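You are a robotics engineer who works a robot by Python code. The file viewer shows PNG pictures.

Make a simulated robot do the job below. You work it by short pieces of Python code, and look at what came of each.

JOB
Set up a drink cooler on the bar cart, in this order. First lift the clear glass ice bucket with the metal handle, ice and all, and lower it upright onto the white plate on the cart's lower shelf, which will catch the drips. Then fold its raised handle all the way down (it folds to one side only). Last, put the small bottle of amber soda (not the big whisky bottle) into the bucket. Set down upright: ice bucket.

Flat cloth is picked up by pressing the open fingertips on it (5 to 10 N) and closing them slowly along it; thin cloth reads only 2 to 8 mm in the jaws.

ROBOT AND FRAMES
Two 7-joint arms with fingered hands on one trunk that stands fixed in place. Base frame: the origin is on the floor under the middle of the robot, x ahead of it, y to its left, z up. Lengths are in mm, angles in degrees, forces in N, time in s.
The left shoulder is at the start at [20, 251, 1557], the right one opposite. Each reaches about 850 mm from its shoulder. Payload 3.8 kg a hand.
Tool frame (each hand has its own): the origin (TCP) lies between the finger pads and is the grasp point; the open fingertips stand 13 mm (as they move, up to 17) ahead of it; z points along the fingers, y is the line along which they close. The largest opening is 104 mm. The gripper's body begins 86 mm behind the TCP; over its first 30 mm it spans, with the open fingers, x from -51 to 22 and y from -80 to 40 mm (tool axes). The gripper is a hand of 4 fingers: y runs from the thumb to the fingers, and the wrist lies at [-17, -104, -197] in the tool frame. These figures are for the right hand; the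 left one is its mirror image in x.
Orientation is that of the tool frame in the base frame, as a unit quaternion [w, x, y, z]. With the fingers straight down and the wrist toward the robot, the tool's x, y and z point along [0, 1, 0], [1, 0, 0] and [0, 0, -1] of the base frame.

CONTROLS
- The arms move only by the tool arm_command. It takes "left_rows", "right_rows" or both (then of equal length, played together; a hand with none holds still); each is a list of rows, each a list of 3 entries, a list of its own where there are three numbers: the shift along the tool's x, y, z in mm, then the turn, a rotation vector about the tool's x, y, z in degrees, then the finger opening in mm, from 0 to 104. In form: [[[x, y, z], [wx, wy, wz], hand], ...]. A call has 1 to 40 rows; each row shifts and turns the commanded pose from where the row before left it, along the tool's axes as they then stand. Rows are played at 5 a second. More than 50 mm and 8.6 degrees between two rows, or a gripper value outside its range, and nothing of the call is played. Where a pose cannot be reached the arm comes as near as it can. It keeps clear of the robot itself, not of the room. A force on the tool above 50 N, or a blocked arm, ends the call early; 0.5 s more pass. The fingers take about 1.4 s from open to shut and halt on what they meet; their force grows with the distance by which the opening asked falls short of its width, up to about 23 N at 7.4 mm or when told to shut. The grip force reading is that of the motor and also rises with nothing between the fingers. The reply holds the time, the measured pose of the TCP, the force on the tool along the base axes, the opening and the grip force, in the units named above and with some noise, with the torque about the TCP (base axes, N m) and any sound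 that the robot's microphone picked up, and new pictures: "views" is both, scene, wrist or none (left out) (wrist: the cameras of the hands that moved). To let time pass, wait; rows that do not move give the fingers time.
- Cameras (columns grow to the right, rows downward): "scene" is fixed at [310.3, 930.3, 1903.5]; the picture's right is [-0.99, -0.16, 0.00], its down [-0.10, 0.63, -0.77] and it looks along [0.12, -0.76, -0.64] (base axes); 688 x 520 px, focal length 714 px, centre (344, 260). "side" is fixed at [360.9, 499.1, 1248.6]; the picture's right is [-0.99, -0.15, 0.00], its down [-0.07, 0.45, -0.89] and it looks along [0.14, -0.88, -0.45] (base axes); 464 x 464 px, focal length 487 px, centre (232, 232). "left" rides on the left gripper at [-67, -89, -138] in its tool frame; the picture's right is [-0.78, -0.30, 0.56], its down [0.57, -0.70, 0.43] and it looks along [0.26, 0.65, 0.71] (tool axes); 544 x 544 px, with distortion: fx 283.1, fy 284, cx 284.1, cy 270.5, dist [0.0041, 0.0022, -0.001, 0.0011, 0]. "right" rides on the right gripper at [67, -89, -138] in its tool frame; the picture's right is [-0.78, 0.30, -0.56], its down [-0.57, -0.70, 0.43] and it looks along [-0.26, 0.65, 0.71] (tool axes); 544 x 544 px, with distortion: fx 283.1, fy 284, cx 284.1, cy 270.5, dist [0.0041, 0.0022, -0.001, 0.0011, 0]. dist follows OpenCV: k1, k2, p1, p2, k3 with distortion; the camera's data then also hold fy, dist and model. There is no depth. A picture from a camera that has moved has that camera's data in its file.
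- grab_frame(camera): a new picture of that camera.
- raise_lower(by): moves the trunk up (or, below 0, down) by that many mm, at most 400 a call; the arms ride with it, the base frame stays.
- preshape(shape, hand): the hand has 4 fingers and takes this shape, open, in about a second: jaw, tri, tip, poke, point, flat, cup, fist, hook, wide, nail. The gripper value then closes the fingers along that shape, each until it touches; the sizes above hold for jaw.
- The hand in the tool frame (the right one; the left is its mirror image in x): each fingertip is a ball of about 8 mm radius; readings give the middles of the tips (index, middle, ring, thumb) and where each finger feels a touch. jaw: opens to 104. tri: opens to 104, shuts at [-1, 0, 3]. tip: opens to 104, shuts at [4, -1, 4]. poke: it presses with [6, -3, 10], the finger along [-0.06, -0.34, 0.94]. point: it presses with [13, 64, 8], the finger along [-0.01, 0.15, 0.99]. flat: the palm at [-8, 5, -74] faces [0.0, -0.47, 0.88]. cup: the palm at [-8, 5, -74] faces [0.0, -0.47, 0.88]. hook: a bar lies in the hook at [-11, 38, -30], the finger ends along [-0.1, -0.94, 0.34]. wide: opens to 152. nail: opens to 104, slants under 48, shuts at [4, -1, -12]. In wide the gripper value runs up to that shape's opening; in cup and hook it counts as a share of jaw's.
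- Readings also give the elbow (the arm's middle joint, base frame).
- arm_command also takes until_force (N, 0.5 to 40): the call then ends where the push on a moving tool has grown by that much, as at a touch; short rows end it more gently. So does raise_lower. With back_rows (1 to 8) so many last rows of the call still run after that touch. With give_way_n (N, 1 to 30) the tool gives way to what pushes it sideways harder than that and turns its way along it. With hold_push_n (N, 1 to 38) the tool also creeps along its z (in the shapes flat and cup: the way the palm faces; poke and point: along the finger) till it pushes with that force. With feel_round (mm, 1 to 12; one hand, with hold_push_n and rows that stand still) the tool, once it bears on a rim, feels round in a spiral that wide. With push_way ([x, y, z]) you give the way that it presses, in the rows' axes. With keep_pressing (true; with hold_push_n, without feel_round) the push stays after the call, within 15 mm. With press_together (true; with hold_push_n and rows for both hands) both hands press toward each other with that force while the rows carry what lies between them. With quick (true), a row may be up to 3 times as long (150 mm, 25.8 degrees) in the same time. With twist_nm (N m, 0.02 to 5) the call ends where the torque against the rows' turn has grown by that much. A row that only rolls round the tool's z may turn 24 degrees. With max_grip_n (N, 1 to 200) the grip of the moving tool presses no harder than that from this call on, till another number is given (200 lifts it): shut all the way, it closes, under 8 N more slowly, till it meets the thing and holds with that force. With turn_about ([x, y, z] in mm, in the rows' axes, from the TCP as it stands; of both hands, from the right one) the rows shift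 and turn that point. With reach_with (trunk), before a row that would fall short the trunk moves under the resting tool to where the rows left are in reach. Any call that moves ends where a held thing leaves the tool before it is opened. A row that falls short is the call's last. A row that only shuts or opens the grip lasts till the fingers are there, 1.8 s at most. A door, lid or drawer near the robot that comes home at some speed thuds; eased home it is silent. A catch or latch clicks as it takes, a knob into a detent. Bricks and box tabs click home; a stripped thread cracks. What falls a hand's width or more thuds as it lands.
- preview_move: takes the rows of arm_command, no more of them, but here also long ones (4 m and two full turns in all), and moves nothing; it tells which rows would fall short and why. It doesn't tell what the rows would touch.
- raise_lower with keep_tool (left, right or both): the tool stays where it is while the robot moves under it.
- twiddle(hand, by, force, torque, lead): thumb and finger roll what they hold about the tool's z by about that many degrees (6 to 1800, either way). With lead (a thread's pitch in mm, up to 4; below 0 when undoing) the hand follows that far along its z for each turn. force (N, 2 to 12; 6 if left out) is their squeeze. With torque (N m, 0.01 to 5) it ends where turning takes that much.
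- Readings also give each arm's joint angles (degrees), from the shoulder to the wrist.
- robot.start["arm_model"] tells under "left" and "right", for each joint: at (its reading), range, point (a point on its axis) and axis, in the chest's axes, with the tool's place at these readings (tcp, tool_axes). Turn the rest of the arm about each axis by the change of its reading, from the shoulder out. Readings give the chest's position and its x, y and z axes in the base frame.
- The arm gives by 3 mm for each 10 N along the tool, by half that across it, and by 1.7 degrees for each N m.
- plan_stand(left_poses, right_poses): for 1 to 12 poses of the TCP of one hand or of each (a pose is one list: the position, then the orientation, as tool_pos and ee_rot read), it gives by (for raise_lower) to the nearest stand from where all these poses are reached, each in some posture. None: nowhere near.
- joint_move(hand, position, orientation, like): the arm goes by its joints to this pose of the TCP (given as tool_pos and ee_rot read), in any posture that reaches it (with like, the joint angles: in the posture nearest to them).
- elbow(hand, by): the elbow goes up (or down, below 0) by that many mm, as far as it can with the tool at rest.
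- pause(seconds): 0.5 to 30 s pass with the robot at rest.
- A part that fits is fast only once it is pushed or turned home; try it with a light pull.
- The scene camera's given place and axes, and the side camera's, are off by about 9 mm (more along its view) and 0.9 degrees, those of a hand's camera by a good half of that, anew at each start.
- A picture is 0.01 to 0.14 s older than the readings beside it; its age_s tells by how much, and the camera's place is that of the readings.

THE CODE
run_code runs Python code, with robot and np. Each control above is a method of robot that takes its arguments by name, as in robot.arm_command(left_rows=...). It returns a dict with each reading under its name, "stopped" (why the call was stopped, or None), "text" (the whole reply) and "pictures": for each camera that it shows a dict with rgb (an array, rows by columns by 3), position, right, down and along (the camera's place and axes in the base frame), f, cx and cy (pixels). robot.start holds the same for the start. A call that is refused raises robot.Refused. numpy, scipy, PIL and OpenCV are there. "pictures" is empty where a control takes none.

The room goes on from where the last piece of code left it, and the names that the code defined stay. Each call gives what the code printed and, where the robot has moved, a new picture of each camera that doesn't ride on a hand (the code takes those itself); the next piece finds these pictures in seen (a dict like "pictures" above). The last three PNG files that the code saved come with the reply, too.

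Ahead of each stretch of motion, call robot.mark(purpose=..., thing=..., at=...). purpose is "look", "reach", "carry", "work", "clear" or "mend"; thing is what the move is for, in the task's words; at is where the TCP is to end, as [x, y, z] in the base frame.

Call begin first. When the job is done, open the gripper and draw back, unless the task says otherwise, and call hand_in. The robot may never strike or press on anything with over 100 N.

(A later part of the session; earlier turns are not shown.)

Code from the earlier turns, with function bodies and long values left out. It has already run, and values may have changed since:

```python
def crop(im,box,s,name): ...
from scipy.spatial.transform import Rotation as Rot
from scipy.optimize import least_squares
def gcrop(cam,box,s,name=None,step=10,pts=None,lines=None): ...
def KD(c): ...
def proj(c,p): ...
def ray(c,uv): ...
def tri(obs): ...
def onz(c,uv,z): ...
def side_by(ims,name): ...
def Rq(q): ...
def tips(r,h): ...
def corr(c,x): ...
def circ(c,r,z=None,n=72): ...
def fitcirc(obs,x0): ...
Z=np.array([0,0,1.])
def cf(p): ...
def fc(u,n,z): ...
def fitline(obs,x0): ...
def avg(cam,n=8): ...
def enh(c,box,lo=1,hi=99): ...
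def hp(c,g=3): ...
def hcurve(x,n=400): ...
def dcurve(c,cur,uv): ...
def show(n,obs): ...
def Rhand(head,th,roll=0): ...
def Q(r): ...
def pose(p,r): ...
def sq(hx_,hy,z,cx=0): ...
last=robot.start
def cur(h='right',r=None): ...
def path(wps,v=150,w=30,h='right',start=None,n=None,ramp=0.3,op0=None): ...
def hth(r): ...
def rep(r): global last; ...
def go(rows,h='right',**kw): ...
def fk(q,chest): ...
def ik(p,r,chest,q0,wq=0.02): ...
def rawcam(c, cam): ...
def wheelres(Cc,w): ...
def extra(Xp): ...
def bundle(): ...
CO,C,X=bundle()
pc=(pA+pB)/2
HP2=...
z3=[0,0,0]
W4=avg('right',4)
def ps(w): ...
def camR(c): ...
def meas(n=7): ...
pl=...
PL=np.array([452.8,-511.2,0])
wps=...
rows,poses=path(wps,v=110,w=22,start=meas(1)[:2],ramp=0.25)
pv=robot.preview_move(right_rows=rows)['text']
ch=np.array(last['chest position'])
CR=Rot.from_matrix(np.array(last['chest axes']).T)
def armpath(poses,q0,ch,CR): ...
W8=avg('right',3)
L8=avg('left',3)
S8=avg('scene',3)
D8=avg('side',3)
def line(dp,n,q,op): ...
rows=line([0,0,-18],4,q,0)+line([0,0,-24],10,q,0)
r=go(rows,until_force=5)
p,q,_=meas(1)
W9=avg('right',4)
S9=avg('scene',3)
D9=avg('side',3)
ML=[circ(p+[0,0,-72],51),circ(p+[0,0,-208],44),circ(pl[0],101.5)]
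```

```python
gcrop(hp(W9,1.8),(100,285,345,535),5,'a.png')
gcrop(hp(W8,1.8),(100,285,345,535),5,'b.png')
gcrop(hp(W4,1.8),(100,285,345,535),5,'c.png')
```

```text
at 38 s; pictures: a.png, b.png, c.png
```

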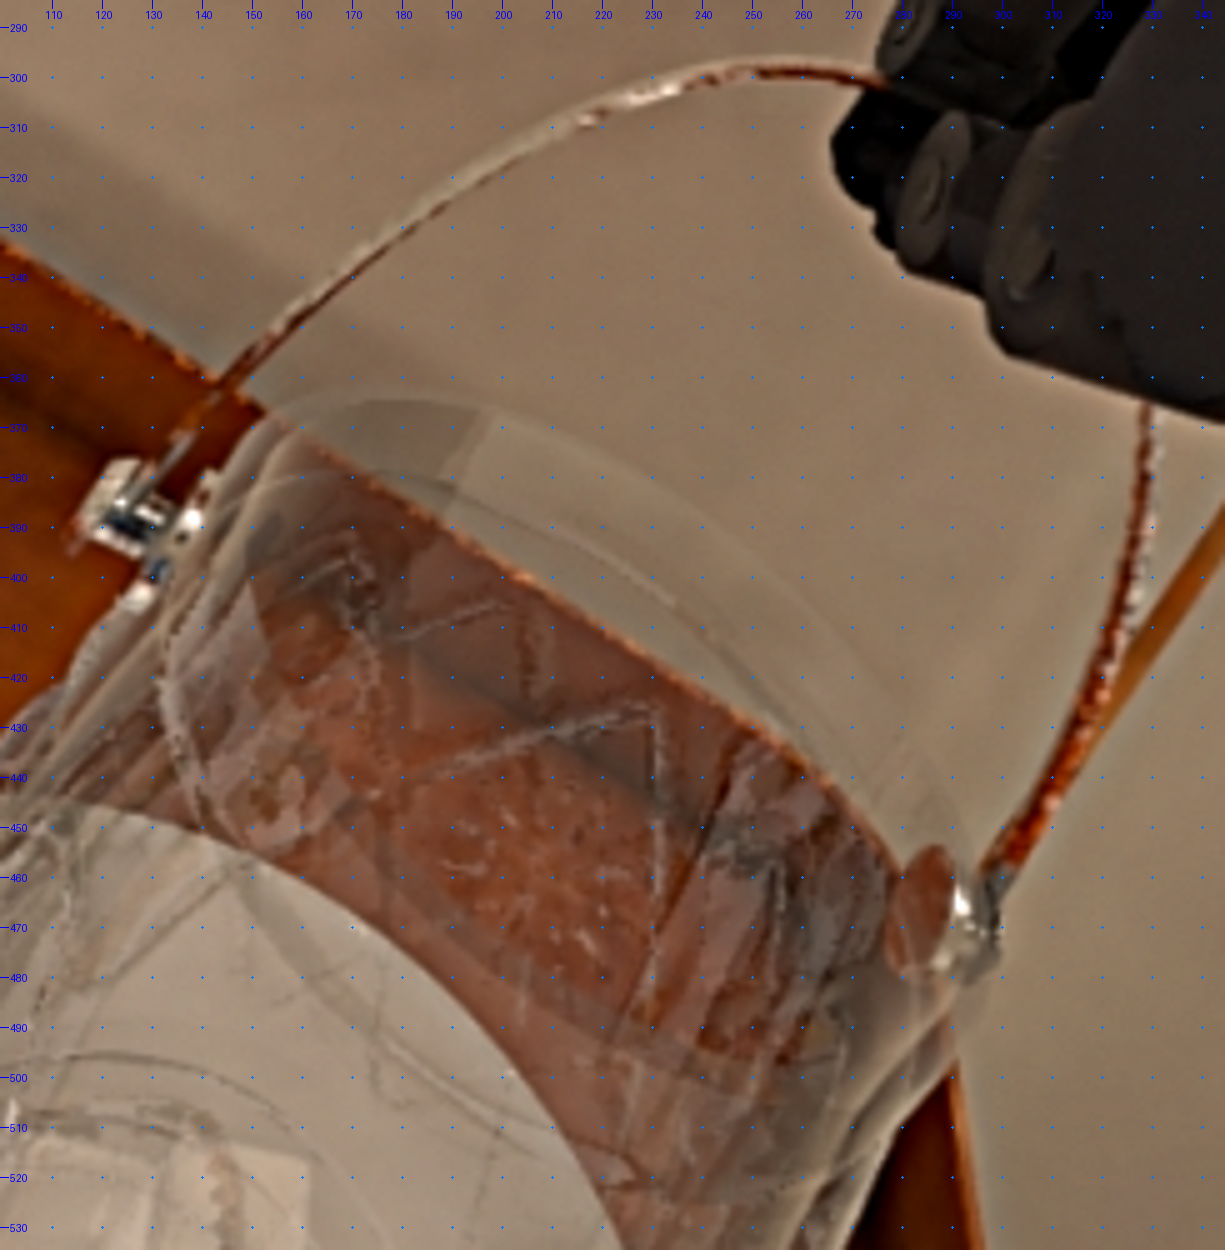

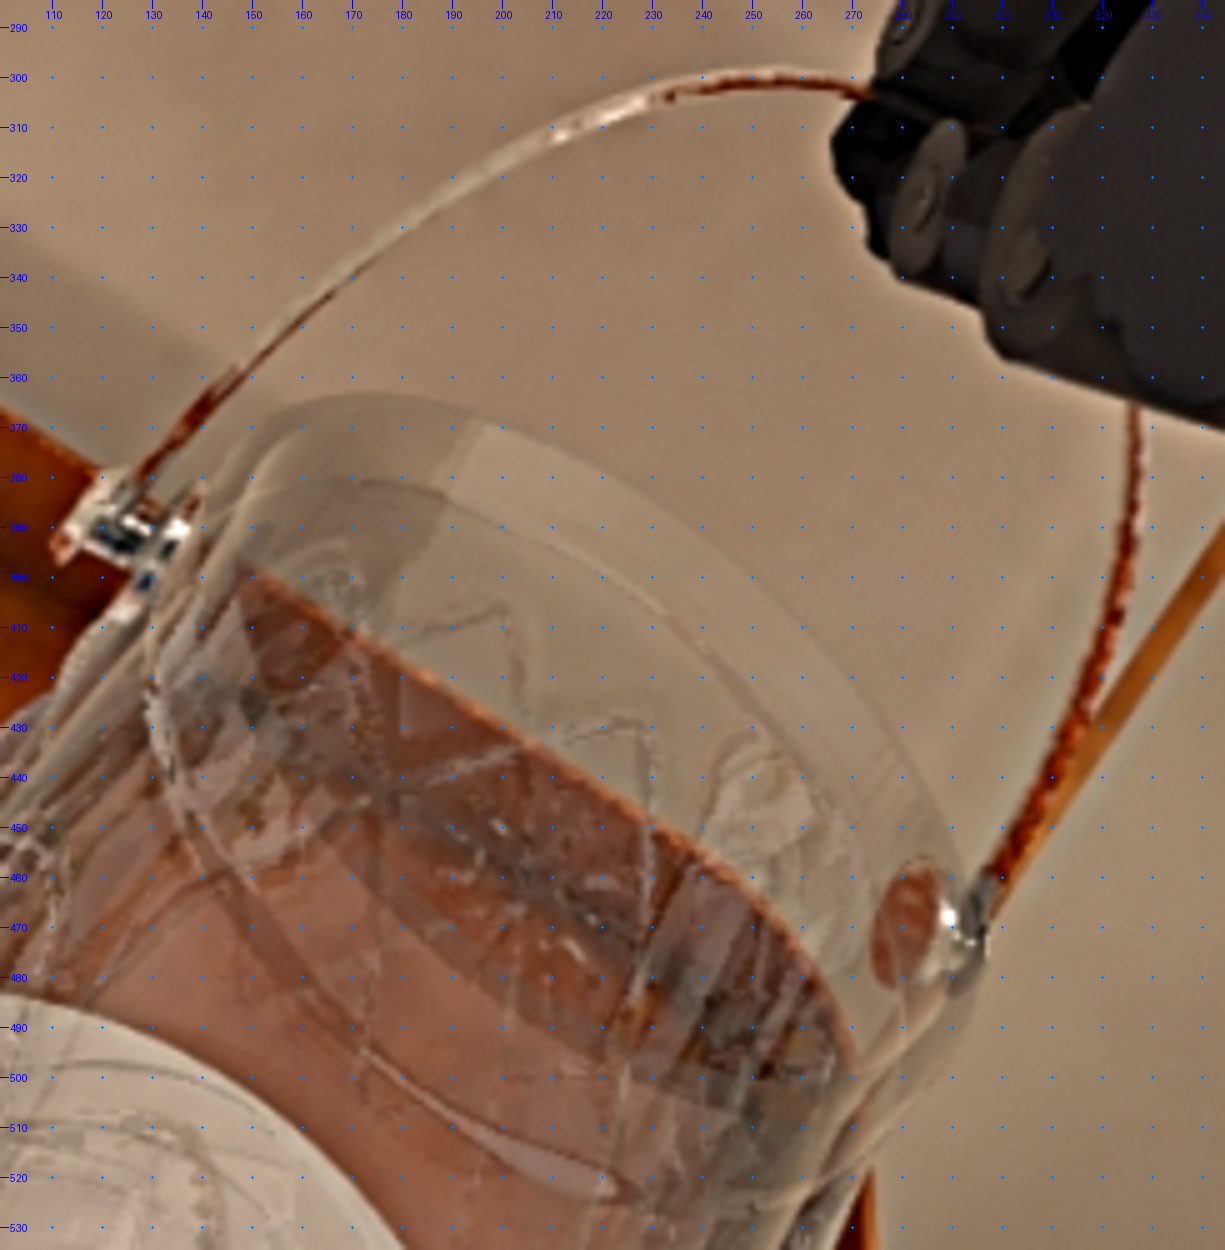

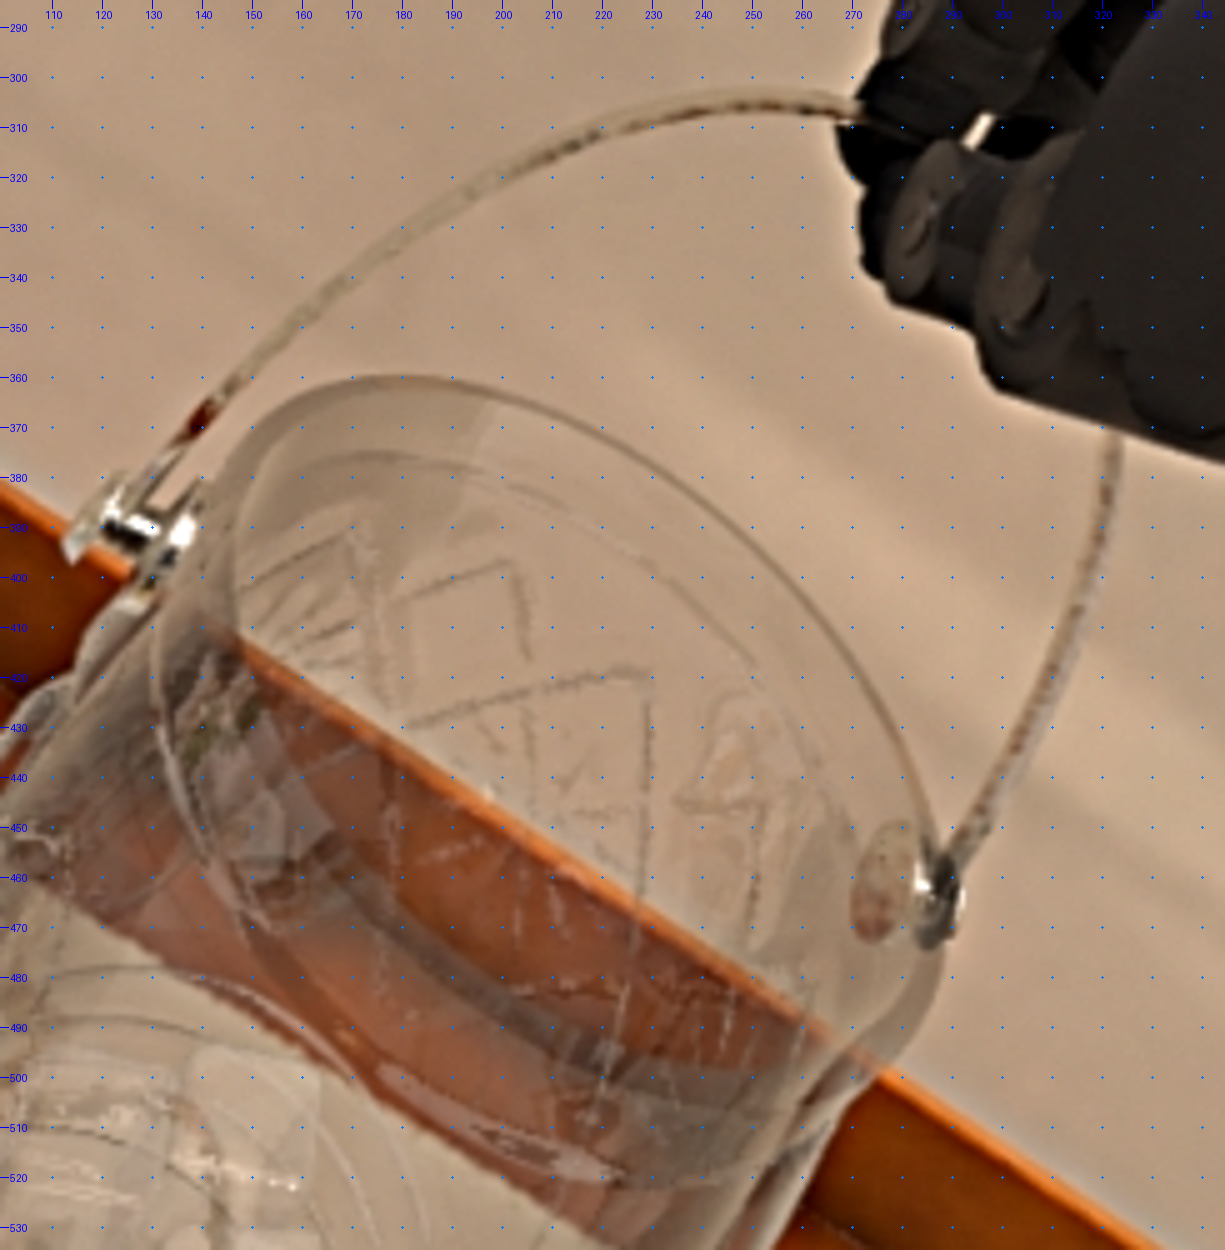

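```python
BO={
'W2':(C['W2'],dict(piv=[(139.6,382.3),(214.3,430.2)],h=HP2[4][1],rim=[(150,376),(165,372.3),(185,377.5),(203,391),(214,412)],f=[(194.5,408),(182,394.7),(165,390.5)])),
'W3':(C['W3'],dict(piv=[(112,398.5),(249.5,466)],h=HP2[5][1],rim=[(135,383),(162,372.7),(190,378),(220,396),(240,421),(248,450)],f=[(206,424),(182,405),(153.5,399.5)])),
'W4':(W4,dict(piv=[(124.5,388.5),(287.5,463.5)],h=[(140,368),(162,345),(190,325),(220,310.5),(250,304.5),(268,306),(322,378),(320,395),(315,412),(303,437),(295,452)],rim=[(155,367),(180,359.3),(210,366),(240,383),(265,408),(282,437)],f=[(229,418.5),(202,397),(169,391.5)])),
'W8':(W8,dict(piv=[(123,389.5),(293.5,469.5)],h=[(140,366),(162,345),(190,322),(220,307),(250,300),(268,301.3),(326.5,375),(325,397),(319.5,420),(309,443),(300,458)],rim=[(155,367),(175,363),(210,373.5),(240,391),(265,414),(285,441)],f=[(227.5,429),(201,405),(168,393)])),
'W9':(W9,dict(piv=[(125.5,386.5),(296,467.5)],h=[(145,360),(162,345),(190,323.5),(220,306),(250,298),(268,299),(329,375),(327,397),(321.5,420),(310,443),(302,457)],rim=[(158,367.5),(178,364),(210,372),(240,389),(265,411),(285,437)],f=[(230,426.5),(201,405),(170,395)])),
}
# bucket frame: origin pivot middle, X along pivots (A side), Y = away (hn), Z up
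def Bframe(head,pitch,roll):
    h=np.radians(head);f=np.array([np.cos(h),np.sin(h),0]);l=np.array([-np.sin(h),np.cos(h),0])
    return np.c_[l,f,Z]@Rot.from_euler('xy',[pitch,roll],degrees=True).as_matrix()
def hloc(g,ang,n=200):
    t=np.linspace(0,np.pi,n);a=np.radians(ang)
    return np.outer(g[0]*np.sign(np.cos(t))*abs(np.cos(t))**g[2],[1,0,0])+np.outer(g[1]*np.sin(t)**g[2],[0,np.sin(a),np.cos(a)])
def bres(c,o,g,F,pz,ang):
    B=Bframe(*pz[3:6]);w=lambda x:np.asarray(x)@B.T+pz[:3];r=[]
    for s_,uv in zip((1,-1),o.get('piv',[])):
        if uv is not None: r+=list(proj(c,w([s_*g[0],0,0]))-uv)
    r+=[dcurve(c,w(hloc(g,ang)),uv)*1.3 for uv in o.get('h',[])]
    r+=[dcurve(c,w(circ([0,g[5],g[4]],g[3],n=120)),uv)*1.3 for uv in o.get('rim',[])]
    for f_,uv in zip(F,o.get('f',[])): r+=list(proj(c,w(f_))-uv)
    return r
g0=[58,83,.92,51.5,7,0];F0=[]
B0=Bframe(-33.8,0,0)
for i in range(3): F0.append(B0.T@(tri([(BO[k][0],BO[k][1]['f'][i]) for k in('W2','W3','W4')])[0]-pc))
print(np.round(F0,1))
def f(x):
    g=x[:6];F=x[6:15].reshape(3,3);p0=np.r_[x[15:19],0,0];r=[(g[5])/1.0]
    for k in('W2','W3'): r+=bres(*BO[k],g,F,p0,x[19])
    for (c,u) in HP2[:4]: r+=[0.5*a for a in bres(c,dict(h=u),g,F,p0,x[19])]
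    r+=bres(*BO['W4'],g,F,p0,x[20])
    r+=bres(*BO['W8'],g,F,x[21:27],x[27]);r+=bres(*BO['W9'],g,F,x[28:34],x[34])
    r+=[(np.hypot(a[0],a[1])-52)/4 for a in F]
    return np.array(r)
x0=np.r_[g0,np.ravel(F0),pc,-33.8,0,0,452,-510,421,-35,0,0,0,452,-510,386,-35,0,0,0]
s=least_squares(f,x0,loss='soft_l1');x=s.x;sd=np.sqrt(np.diag(np.linalg.pinv(s.jac.T@s.jac)))*0.7
print(s.cost,np.abs(s.fun).max());print('geom',x[:6].round(2));print('rest',x[15:21].round(1),sd[15:21].round(1));print('W8',x[21:28].round(1),sd[21:28].round(1));print('W9',x[28:35].round(1),sd[28:35].round(1))
GB=x[:6];FB=x[6:15].reshape(3,3);BP=x[28:34].copy()
```

```text
[[-27.3  50.9 -21.4]
 [ -1.   62.1 -22.5]
 [ 23.5  65.6 -33.2]]
39.67750279797539 3.307719509552612
geom [57.4  81.93  0.91 51.38  7.74  1.15]
rest [ 696.4 -428.   815.7  -32.9    2.9    3.3] [0.5 0.5 0.6 0.4 0.7 1. ]
W8 [ 448.  -505.1  428.4  -33.    -1.    -0.7    2.6] [0.8 0.8 0.7 0.7 0.6 0.4 1.5]
W9 [ 445.8 -505.8  394.2  -33.1   -2.    -0.2    0.9] [0.8 0.8 0.7 0.7 0.6 0.4 1.5]
at 38 s; pictures: none, as the robot has not moved
```

```python
p,q,_=meas(1);fw=Bframe(BP[3],0,0)[:,1];lf=Bframe(BP[3],0,0)[:,0]
robot.mark(purpose='work',thing='ice bucket handle',at=(p-fw*12-Z*4).round().tolist())
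rows=line([0,0,-3.5],2,q,0)+line(-fw*12-Z*0.5,5,q,0)+[[z3,z3,0]]*4
r=go(rows);p,q,_=meas(1);print(p,hth(q))
W10=avg('right',4);S10=avg('scene',4);D10=avg('side',4)
side_by([gcrop(D9,(225,310,285,400),8),gcrop(D10,(225,310,285,400),8)],'a.png')
side_by([gcrop(W9,(60,280,360,544),2.3,step=20),gcrop(W10,(60,280,360,544),2.3,step=20)],'b.png')
```

```text
stopped None t 40.0 | pos [ 444.7 -506.1  462.4] cf [ 18.6 185.2 462.4] head/th/roll [-34.5  50.    0. ]
   right_contact_force [0.7, 0.6, -2.2]
   right_moment [-0.03, 0.02, 0.02]
   right_opening 0.1
   right_gripper_force 22.4
   right_fingertips [[7.9, 3.9, 2.0], [-10.7, 3.8, 2.0], [-29.9, 4.3, -0.1], [0.5, 2.2, -0.7]]
   right_joint angles [-2.9, 3.0, 23.6, 74.9, 26.1, 28.6, -12.4]
   right_elbow [40.3, -278.1, 689.2]
   left_tool_pos [271.7, -24.9, 507.6]
   chest position [104.8, -0.9, 1005.8]
  * left_mean force [0.26, -0.03, -0.05]
  * right_mean force [0.9, 0.73, -1.12]
  * right_touch [[6.6, 6.4, -10.5], None, [-29.1, -1.6, -3.5], None]
  * right joints allow a turn about the tool's z of [10.0, -120.0]
   elbow cf [-103.8 -262.6  689.2]
[ 445.39762542 -505.17383091  463.38057382] [-34.7  49.9  -0.1]
at 40 s; pictures: scene, side, a.png, b.png
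```

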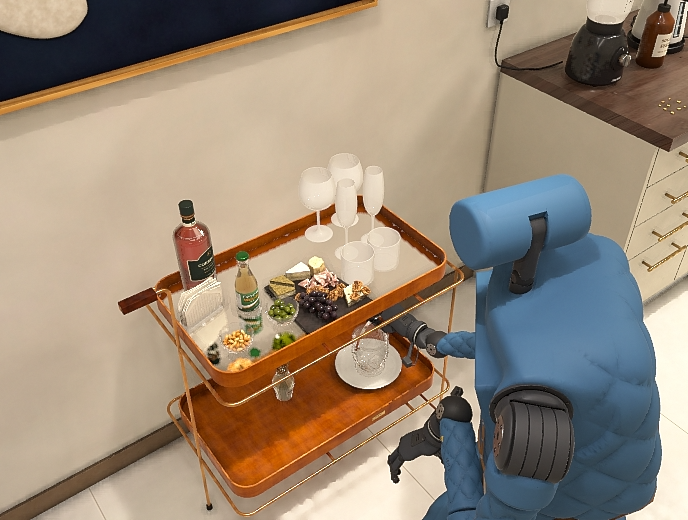

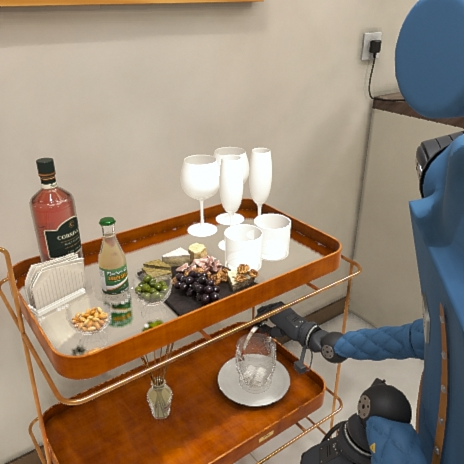

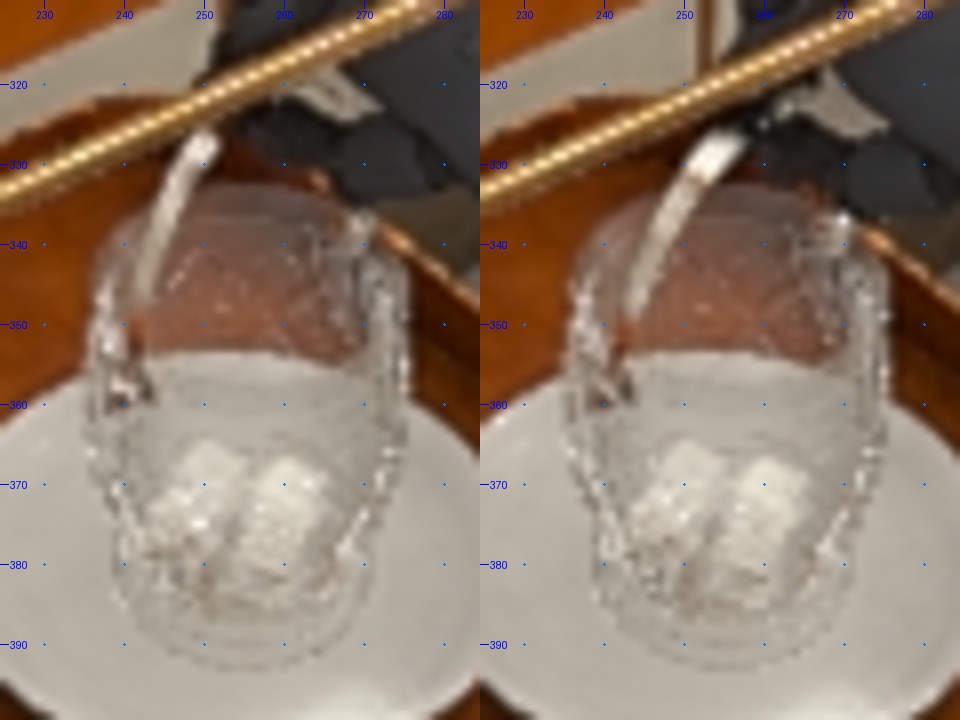

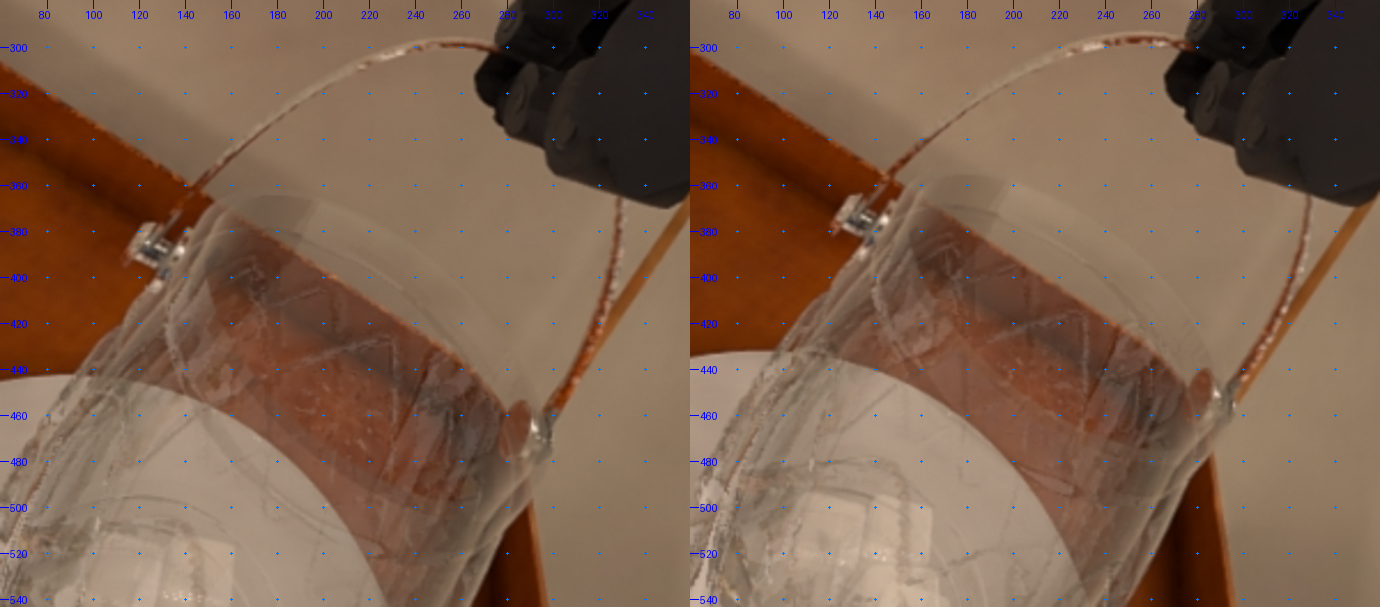

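```python
gcrop(hp(W10,1.8),(100,285,345,535),5,'a.png')
side_by([gcrop(hp(D10,1.6),(228,315,283,400),11),gcrop(hp(S10,1.6),(345,310,395,385),12)],'b.png')
```

```text
at 40 s; pictures: a.png, b.png
```

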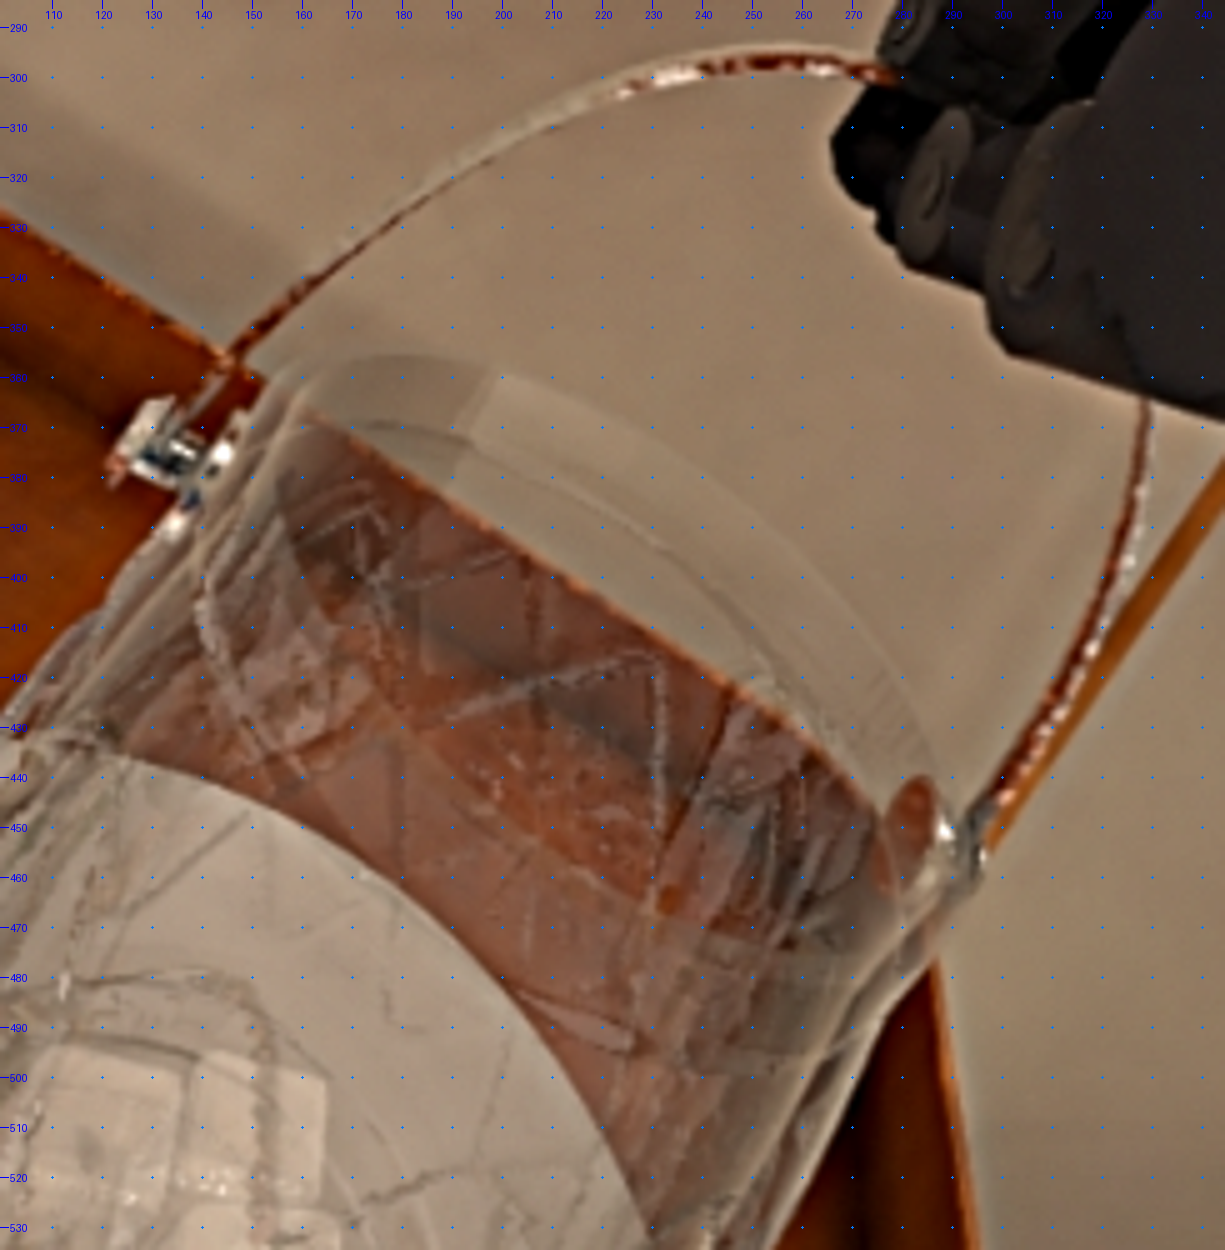

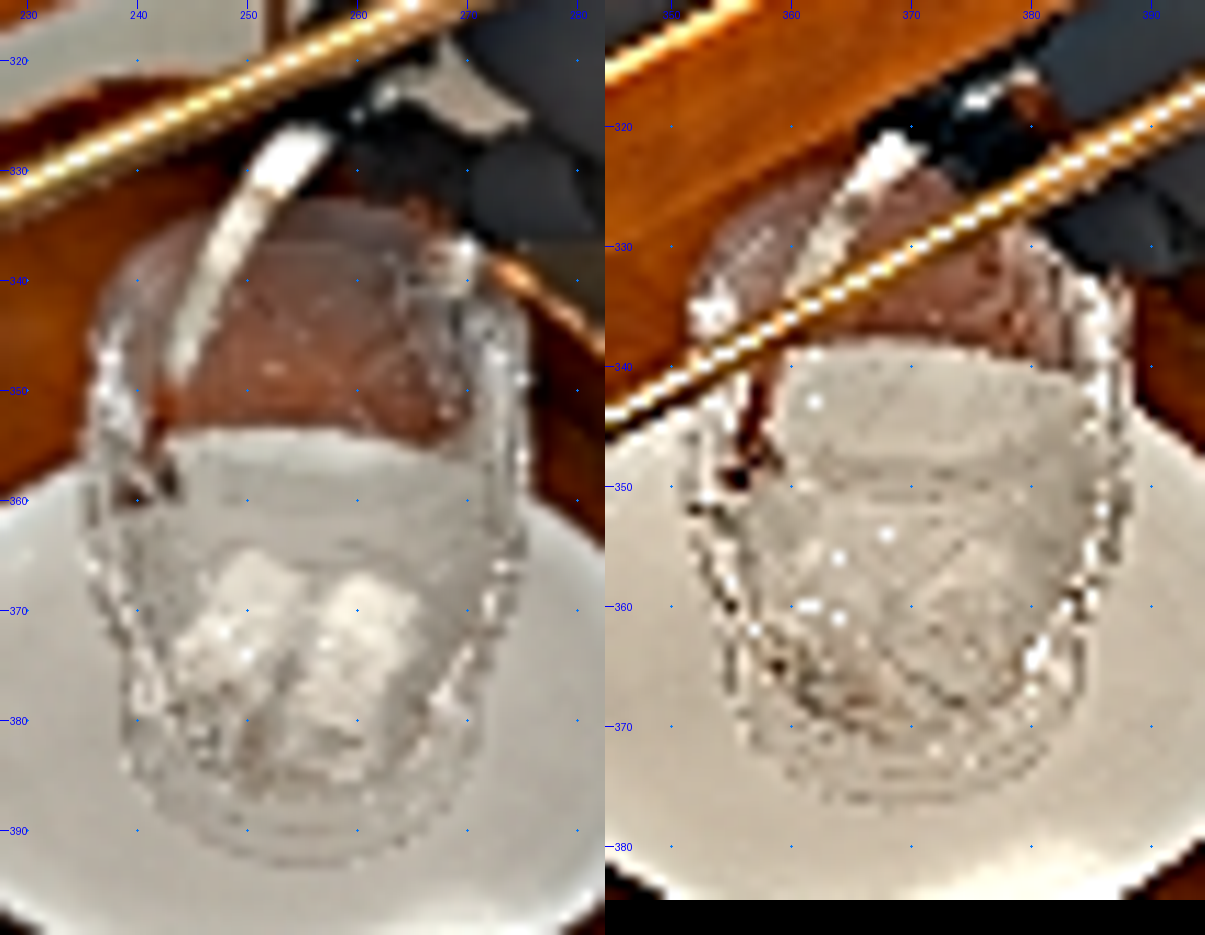

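```python
o10=dict(piv=[(133,374),(292.5,452.5)],h=[(147,355),(162,341),(190,320),(220,302.5),(250,296),(268,297),(328,375),(324,397),(317,415),(307,433),(299,444)],rim=[(162,358),(180,355),(210,362),(240,379),(265,402),(282,426)],f=[(230,415.5),(202,395),(173,386)])
oD=dict(piv=[(241,358.5),(269,338)],h=[(244,346),(247.5,338),(253,329)]);oS=dict(piv=[(356,349),None],h=[(357,344),(362,331),(367,323.5)])
def f(x):
    return np.r_[bres(W10,o10,GB,FB,x[:6],x[6]),0.8*np.array(bres(D10,oD,GB,FB,x[:6],x[6])),0.8*np.array(bres(S10,oS,GB,FB,x[:6],x[6])),x[4]/1.5,x[5]/1.5]
s=least_squares(f,np.r_[BP,-8]);print(s.x.round(1),s.fun.round(1));BP=s.x[:6].copy();ang=s.x[6]
PV=BP[:3].copy();fw=Bframe(BP[3],0,0)[:,1];lf=Bframe(BP[3],0,0)[:,0]
ap=PV+82*(np.sin(np.radians(ang))*fw+np.cos(np.radians(ang))*Z)
print('apex in tool',q.inv().apply(ap-p).round(1),'lateral of TCP',(p-PV)@lf)
base=fitcirc([(S10,[(356,371),(362,375),(369,376),(378,374.5),(383.5,369)]),(D10,[(239,383),(245,390.5),(255,393),(265,390),(270.5,382)])],[450,-507,262,43]);print(base)
```

```text
[ 446.4 -505.6  393.4  -34.1   -1.5    0.    -5.7] [ 0.1  0.  -0.9  0.8  0.6  0.3  1.2  0.3  0.5  0.5  0.5  1.1  1.2  1.
  0.4  1.2  0.8  0.5  0.9  0.2  1.6  0.6  1.5  1.7  0.2  0.8 -1.   0.8
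 -0.4  0.7 -0.7  0.9  0.1  0.1  0.7 -0.4  1.3  0.3  0.  -1.   0. ]
apex in tool [  0.1   4.3 -12.9] lateral of TCP -0.21019285862694942
(array([ 449.5, -516.8,  263.6,   45.3]), array([ 0.6, -0. , -1.3,  1.1,  1.3, -0.6,  0.6,  0.4, -1.4, -0.8]))
at 40 s; pictures: none, as the robot has not moved
```

```python
PVc=PV+fw*1.0
def arcpose(psi):
    rho=np.interp(psi,[-2,20,45,62,90],[71.8,73,76,78,78.5]);w=np.interp(psi,[-2,4,15,35],[6,16,28,40]);th=np.interp(psi,[0,62,110],[50,41,36])
    Rr=Rhand(-34.3,th);a=np.radians(psi);tp=PVc+rho*(-np.sin(a)*fw+np.cos(a)*Z)
    return tp-Rr.apply([0,7.7+w/2-(3 if w<10 else 0),3.7]),Rr,w
def torows(ps_,start):
    rows=[];p0,r0=start
    for pp,rr,w in ps_:
        rows.append([r0.inv().apply(pp-p0).round(3).tolist(),np.degrees((r0.inv()*rr).as_rotvec()).round(3).tolist(),round(float(w),1)]);p0,r0=pp,rr
    return rows
p,q,_=meas(1)
psis=[-2,1,5,11,18,26,34,42,50,56,60,62]
ps_=[arcpose(a) for a in psis];rows=torows(ps_,(p,q))
for a,(pp,rr,w),ro in zip(psis,ps_,rows):
    th_=pp+rr.apply([0,-8-w/2,3])-PVc;print(a,pp.round(1),w,'thumb',round(th_@fw),round(th_[2]),ro[0])
more=[arcpose(a) for a in range(68,120,6)]
print(robot.preview_move(right_rows=torows(ps_+more,(p,q)))['text'])
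```

```text
-2 [ 442.9 -503.2  461.6] 6.0 thumb -10 58 [0.208, -3.409, -1.288]
1 [ 436.8 -499.1  457.6] 11.0 thumb -19 52 [-0.016, -7.758, -3.041]
5 [ 431.  -495.1  455.4] 17.09090909090909 thumb -28 48 [-0.021, -6.288, -3.984]
11 [ 422.8 -489.6  452.4] 23.636363636363637 thumb -40 42 [-0.032, -8.69, -5.537]
18 [ 413.7 -483.4  448.6] 29.8 thumb -54 36 [-0.037, -10.167, -5.668]
26 [ 404.  -476.8  444.1] 34.6 thumb -68 30 [-0.042, -11.205, -5.638]
34 [ 394.5 -470.4  438.5] 39.4 thumb -81 23 [-0.04, -11.991, -4.367]
42 [ 386.7 -465.1  433. ] 40.0 thumb -91 18 [-0.038, -10.508, -2.801]
50 [ 379.8 -460.4  426.5] 40.0 thumb -100 12 [-0.034, -10.566, -1.117]
56 [ 375.1 -457.3  420.9] 40.0 thumb -106 7 [-0.023, -7.991, 0.32]
60 [ 372.2 -455.4  416.7] 40.0 thumb -110 3 [-0.014, -5.29, 0.771]
62 [ 370.9 -454.5  414.6] 40.0 thumb -111 1 [-0.006, -2.619, 0.555]
every row is in reach
right fingertips at the last pose, as now bent (base frame): [[377.0, -451.0, 345.0], [367.0, -465.0, 345.0], [356.0, -480.0, 346.0], [371.0, -454.0, 346.0]]
at 40 s; pictures: scene, side
```

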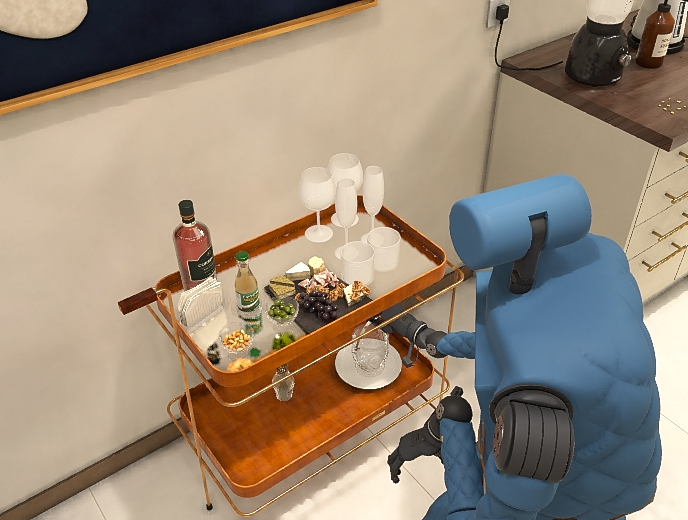

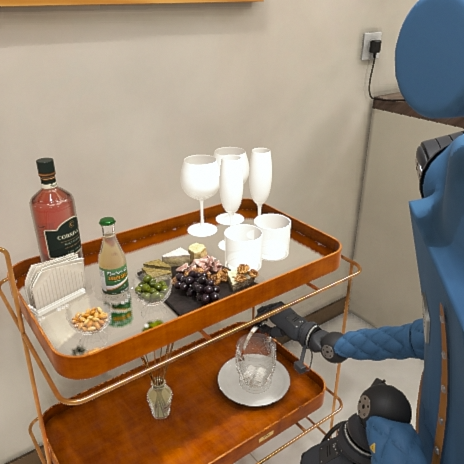

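```python
robot.mark(purpose='work',thing='ice bucket handle',at=arcpose(90)[0].round().tolist())
ps_=[arcpose(a) for a in [-2,1,5,10,15,19,21]];rows=torows(ps_,(p,q))
r=go(rows);CMD=ps_[-1][:2]
W11=avg('right',3);D11=avg('side',3)
def bmodel(ang,pv=None):
    B=Bframe(BP[3],0,0);pv=PVc if pv is None else pv;w=lambda x:np.asarray(x)@B.T+pv
    return [w(hloc(GB,ang,40)),w(circ([0,0,7.7],51.4))]
side_by([gcrop(W11,(60,230,400,544),2.4,step=0,lines=bmodel(-28)),gcrop(D11,(225,310,305,400),8,lines=bmodel(-28))],'a.png')
```

```text
stopped None t 41.9 | pos [ 410.1 -482.2  444. ] cf [ 11.2 143.8 444. ] head/th/roll [-34.6  47.5   0.1]
   right_contact_force [0.6, 0.6, -0.2]
   right_moment [-0.02, 0.01, 0.0]
   right_opening 29.6
   right_gripper_force 0.0
   right_fingertips [[8.9, 24.6, 4.0], [-10.7, 24.4, 4.1], [-31.6, 23.6, -0.7], [0.0, -24.0, 3.1]]
   right_joint angles [-7.2, 0.2, 22.8, 76.5, 25.8, 29.7, -12.2]
   right_elbow [20.2, -263.8, 696.1]
   left_tool_pos [271.7, -24.9, 507.6]
   chest position [104.6, -0.8, 1005.8]
  * right joints allow a turn about the tool's z of [10.0, -120.0]
   elbow cf [-107.8 -286.9  696.1]
at 42 s; pictures: scene, side, a.png
```

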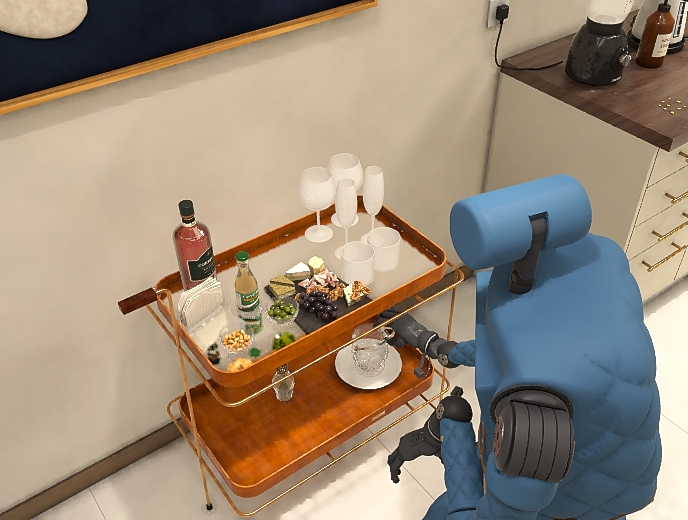

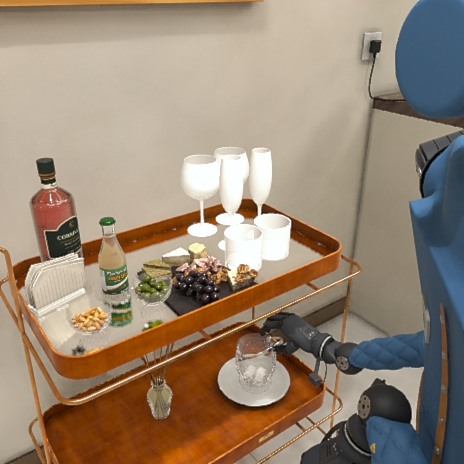

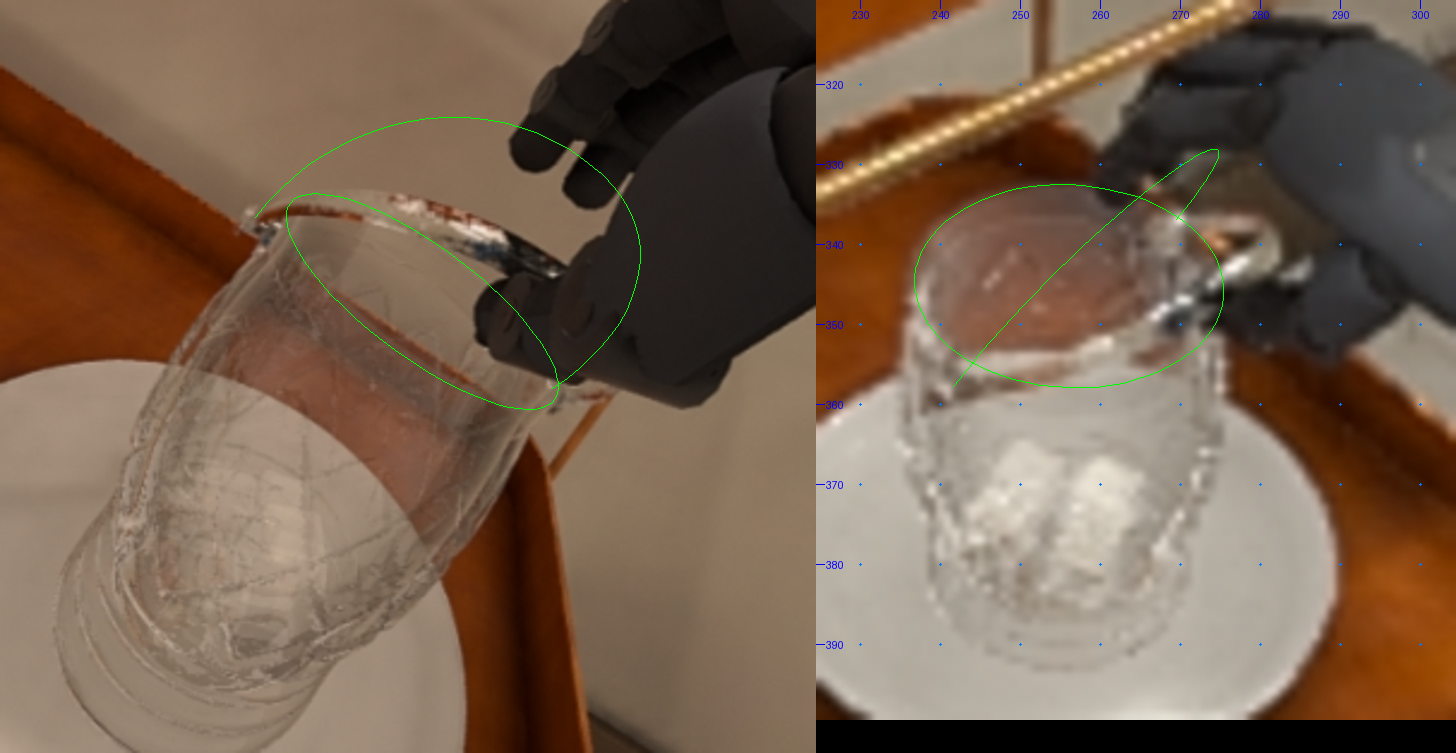

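```python
def thpose(f_,z_,th,w):
    Rr=Rhand(-34.3,th);return PVc+f_*fw+z_*Z-Rr.apply([0,-9-w/2,3.1]),Rr,w
wps=[thpose(-67,19,47.5,30),thpose(-74,3,47.5,30),thpose(-79,-8,47.5,30),thpose(-90,-16,47.5,32),thpose(-115,-17,47.5,36)]
rows,poses=path(wps,v=50,start=meas(1)[:2],ramp=0.2,op0=30)
for (pp,rr),ro in zip(poses[1:],rows):
    t_=pp+rr.apply([0,9+ro[2]/2,4])-PVc;print(round(t_@fw),round(t_[2]),'rim clearance',round(np.hypot(t_@fw+51.4,t_[2]-7.7)-8))
pv=robot.preview_move(right_rows=rows)['text'];print(pv)
if pv.startswith('every'):
    r=go(rows);print([l for l in r['text'].split('\n') if 'sound' in l or 'heard' in l])
    W12=avg('right',3);D12=avg('side',3);S12=avg('scene',3)
    side_by([gcrop(W12,(60,200,400,544),2.4,step=0,lines=bmodel(-90)),gcrop(D12,(225,310,305,400),8,lines=bmodel(-90))],'a.png')
    side_by([gcrop(W12,(60,200,400,544),2.4,step=0),gcrop(D12,(225,310,305,400),8,step=0)],'b.png')
```

```text
-26 66 rim clearance 55
-30 60 rim clearance 49
-35 52 rim clearance 39
-38 44 rim clearance 30
-42 35 rim clearance 21
-46 27 rim clearance 12
-53 21 rim clearance 5
-61 21 rim clearance 8
-69 21 rim clearance 14
-76 22 rim clearance 21
-78 22 rim clearance 22
every row is in reach
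right fingertips at the last pose, as now bent (base frame): [[387.0, -454.0, 413.0], [376.0, -471.0, 413.0], [361.0, -487.0, 416.0], [354.0, -443.0, 379.0]]
stopped None t 44.5 | pos [ 365.4 -451.3  400.2] cf [  1.7  90.3 400.2] head/th/roll [-34.1  47.3   0.1]
   right_contact_force [-0.1, 0.0, 0.8]
   right_moment [0.02, 0.01, 0.01]
   right_opening 34.1
   right_gripper_force 0.1
   right_fingertips [[8.9, 25.2, 3.4], [-11.1, 25.0, 4.1], [-32.3, 24.6, -0.1], [-0.2, -25.9, 3.0]]
   right_joint angles [-8.1, 0.1, 19.0, 64.8, 23.7, 42.4, -8.2]
   right_elbow [16.6, -262.9, 695.6]
   left_tool_pos [271.7, -24.8, 507.6]
   chest position [104.4, -0.8, 1005.8]
  * right joints allow a turn about the tool's z of [10.0, -350.0]
   elbow cf [-109.7 -290.1  695.6]
[]
at 44 s; pictures: scene, side, a.png, b.png
```

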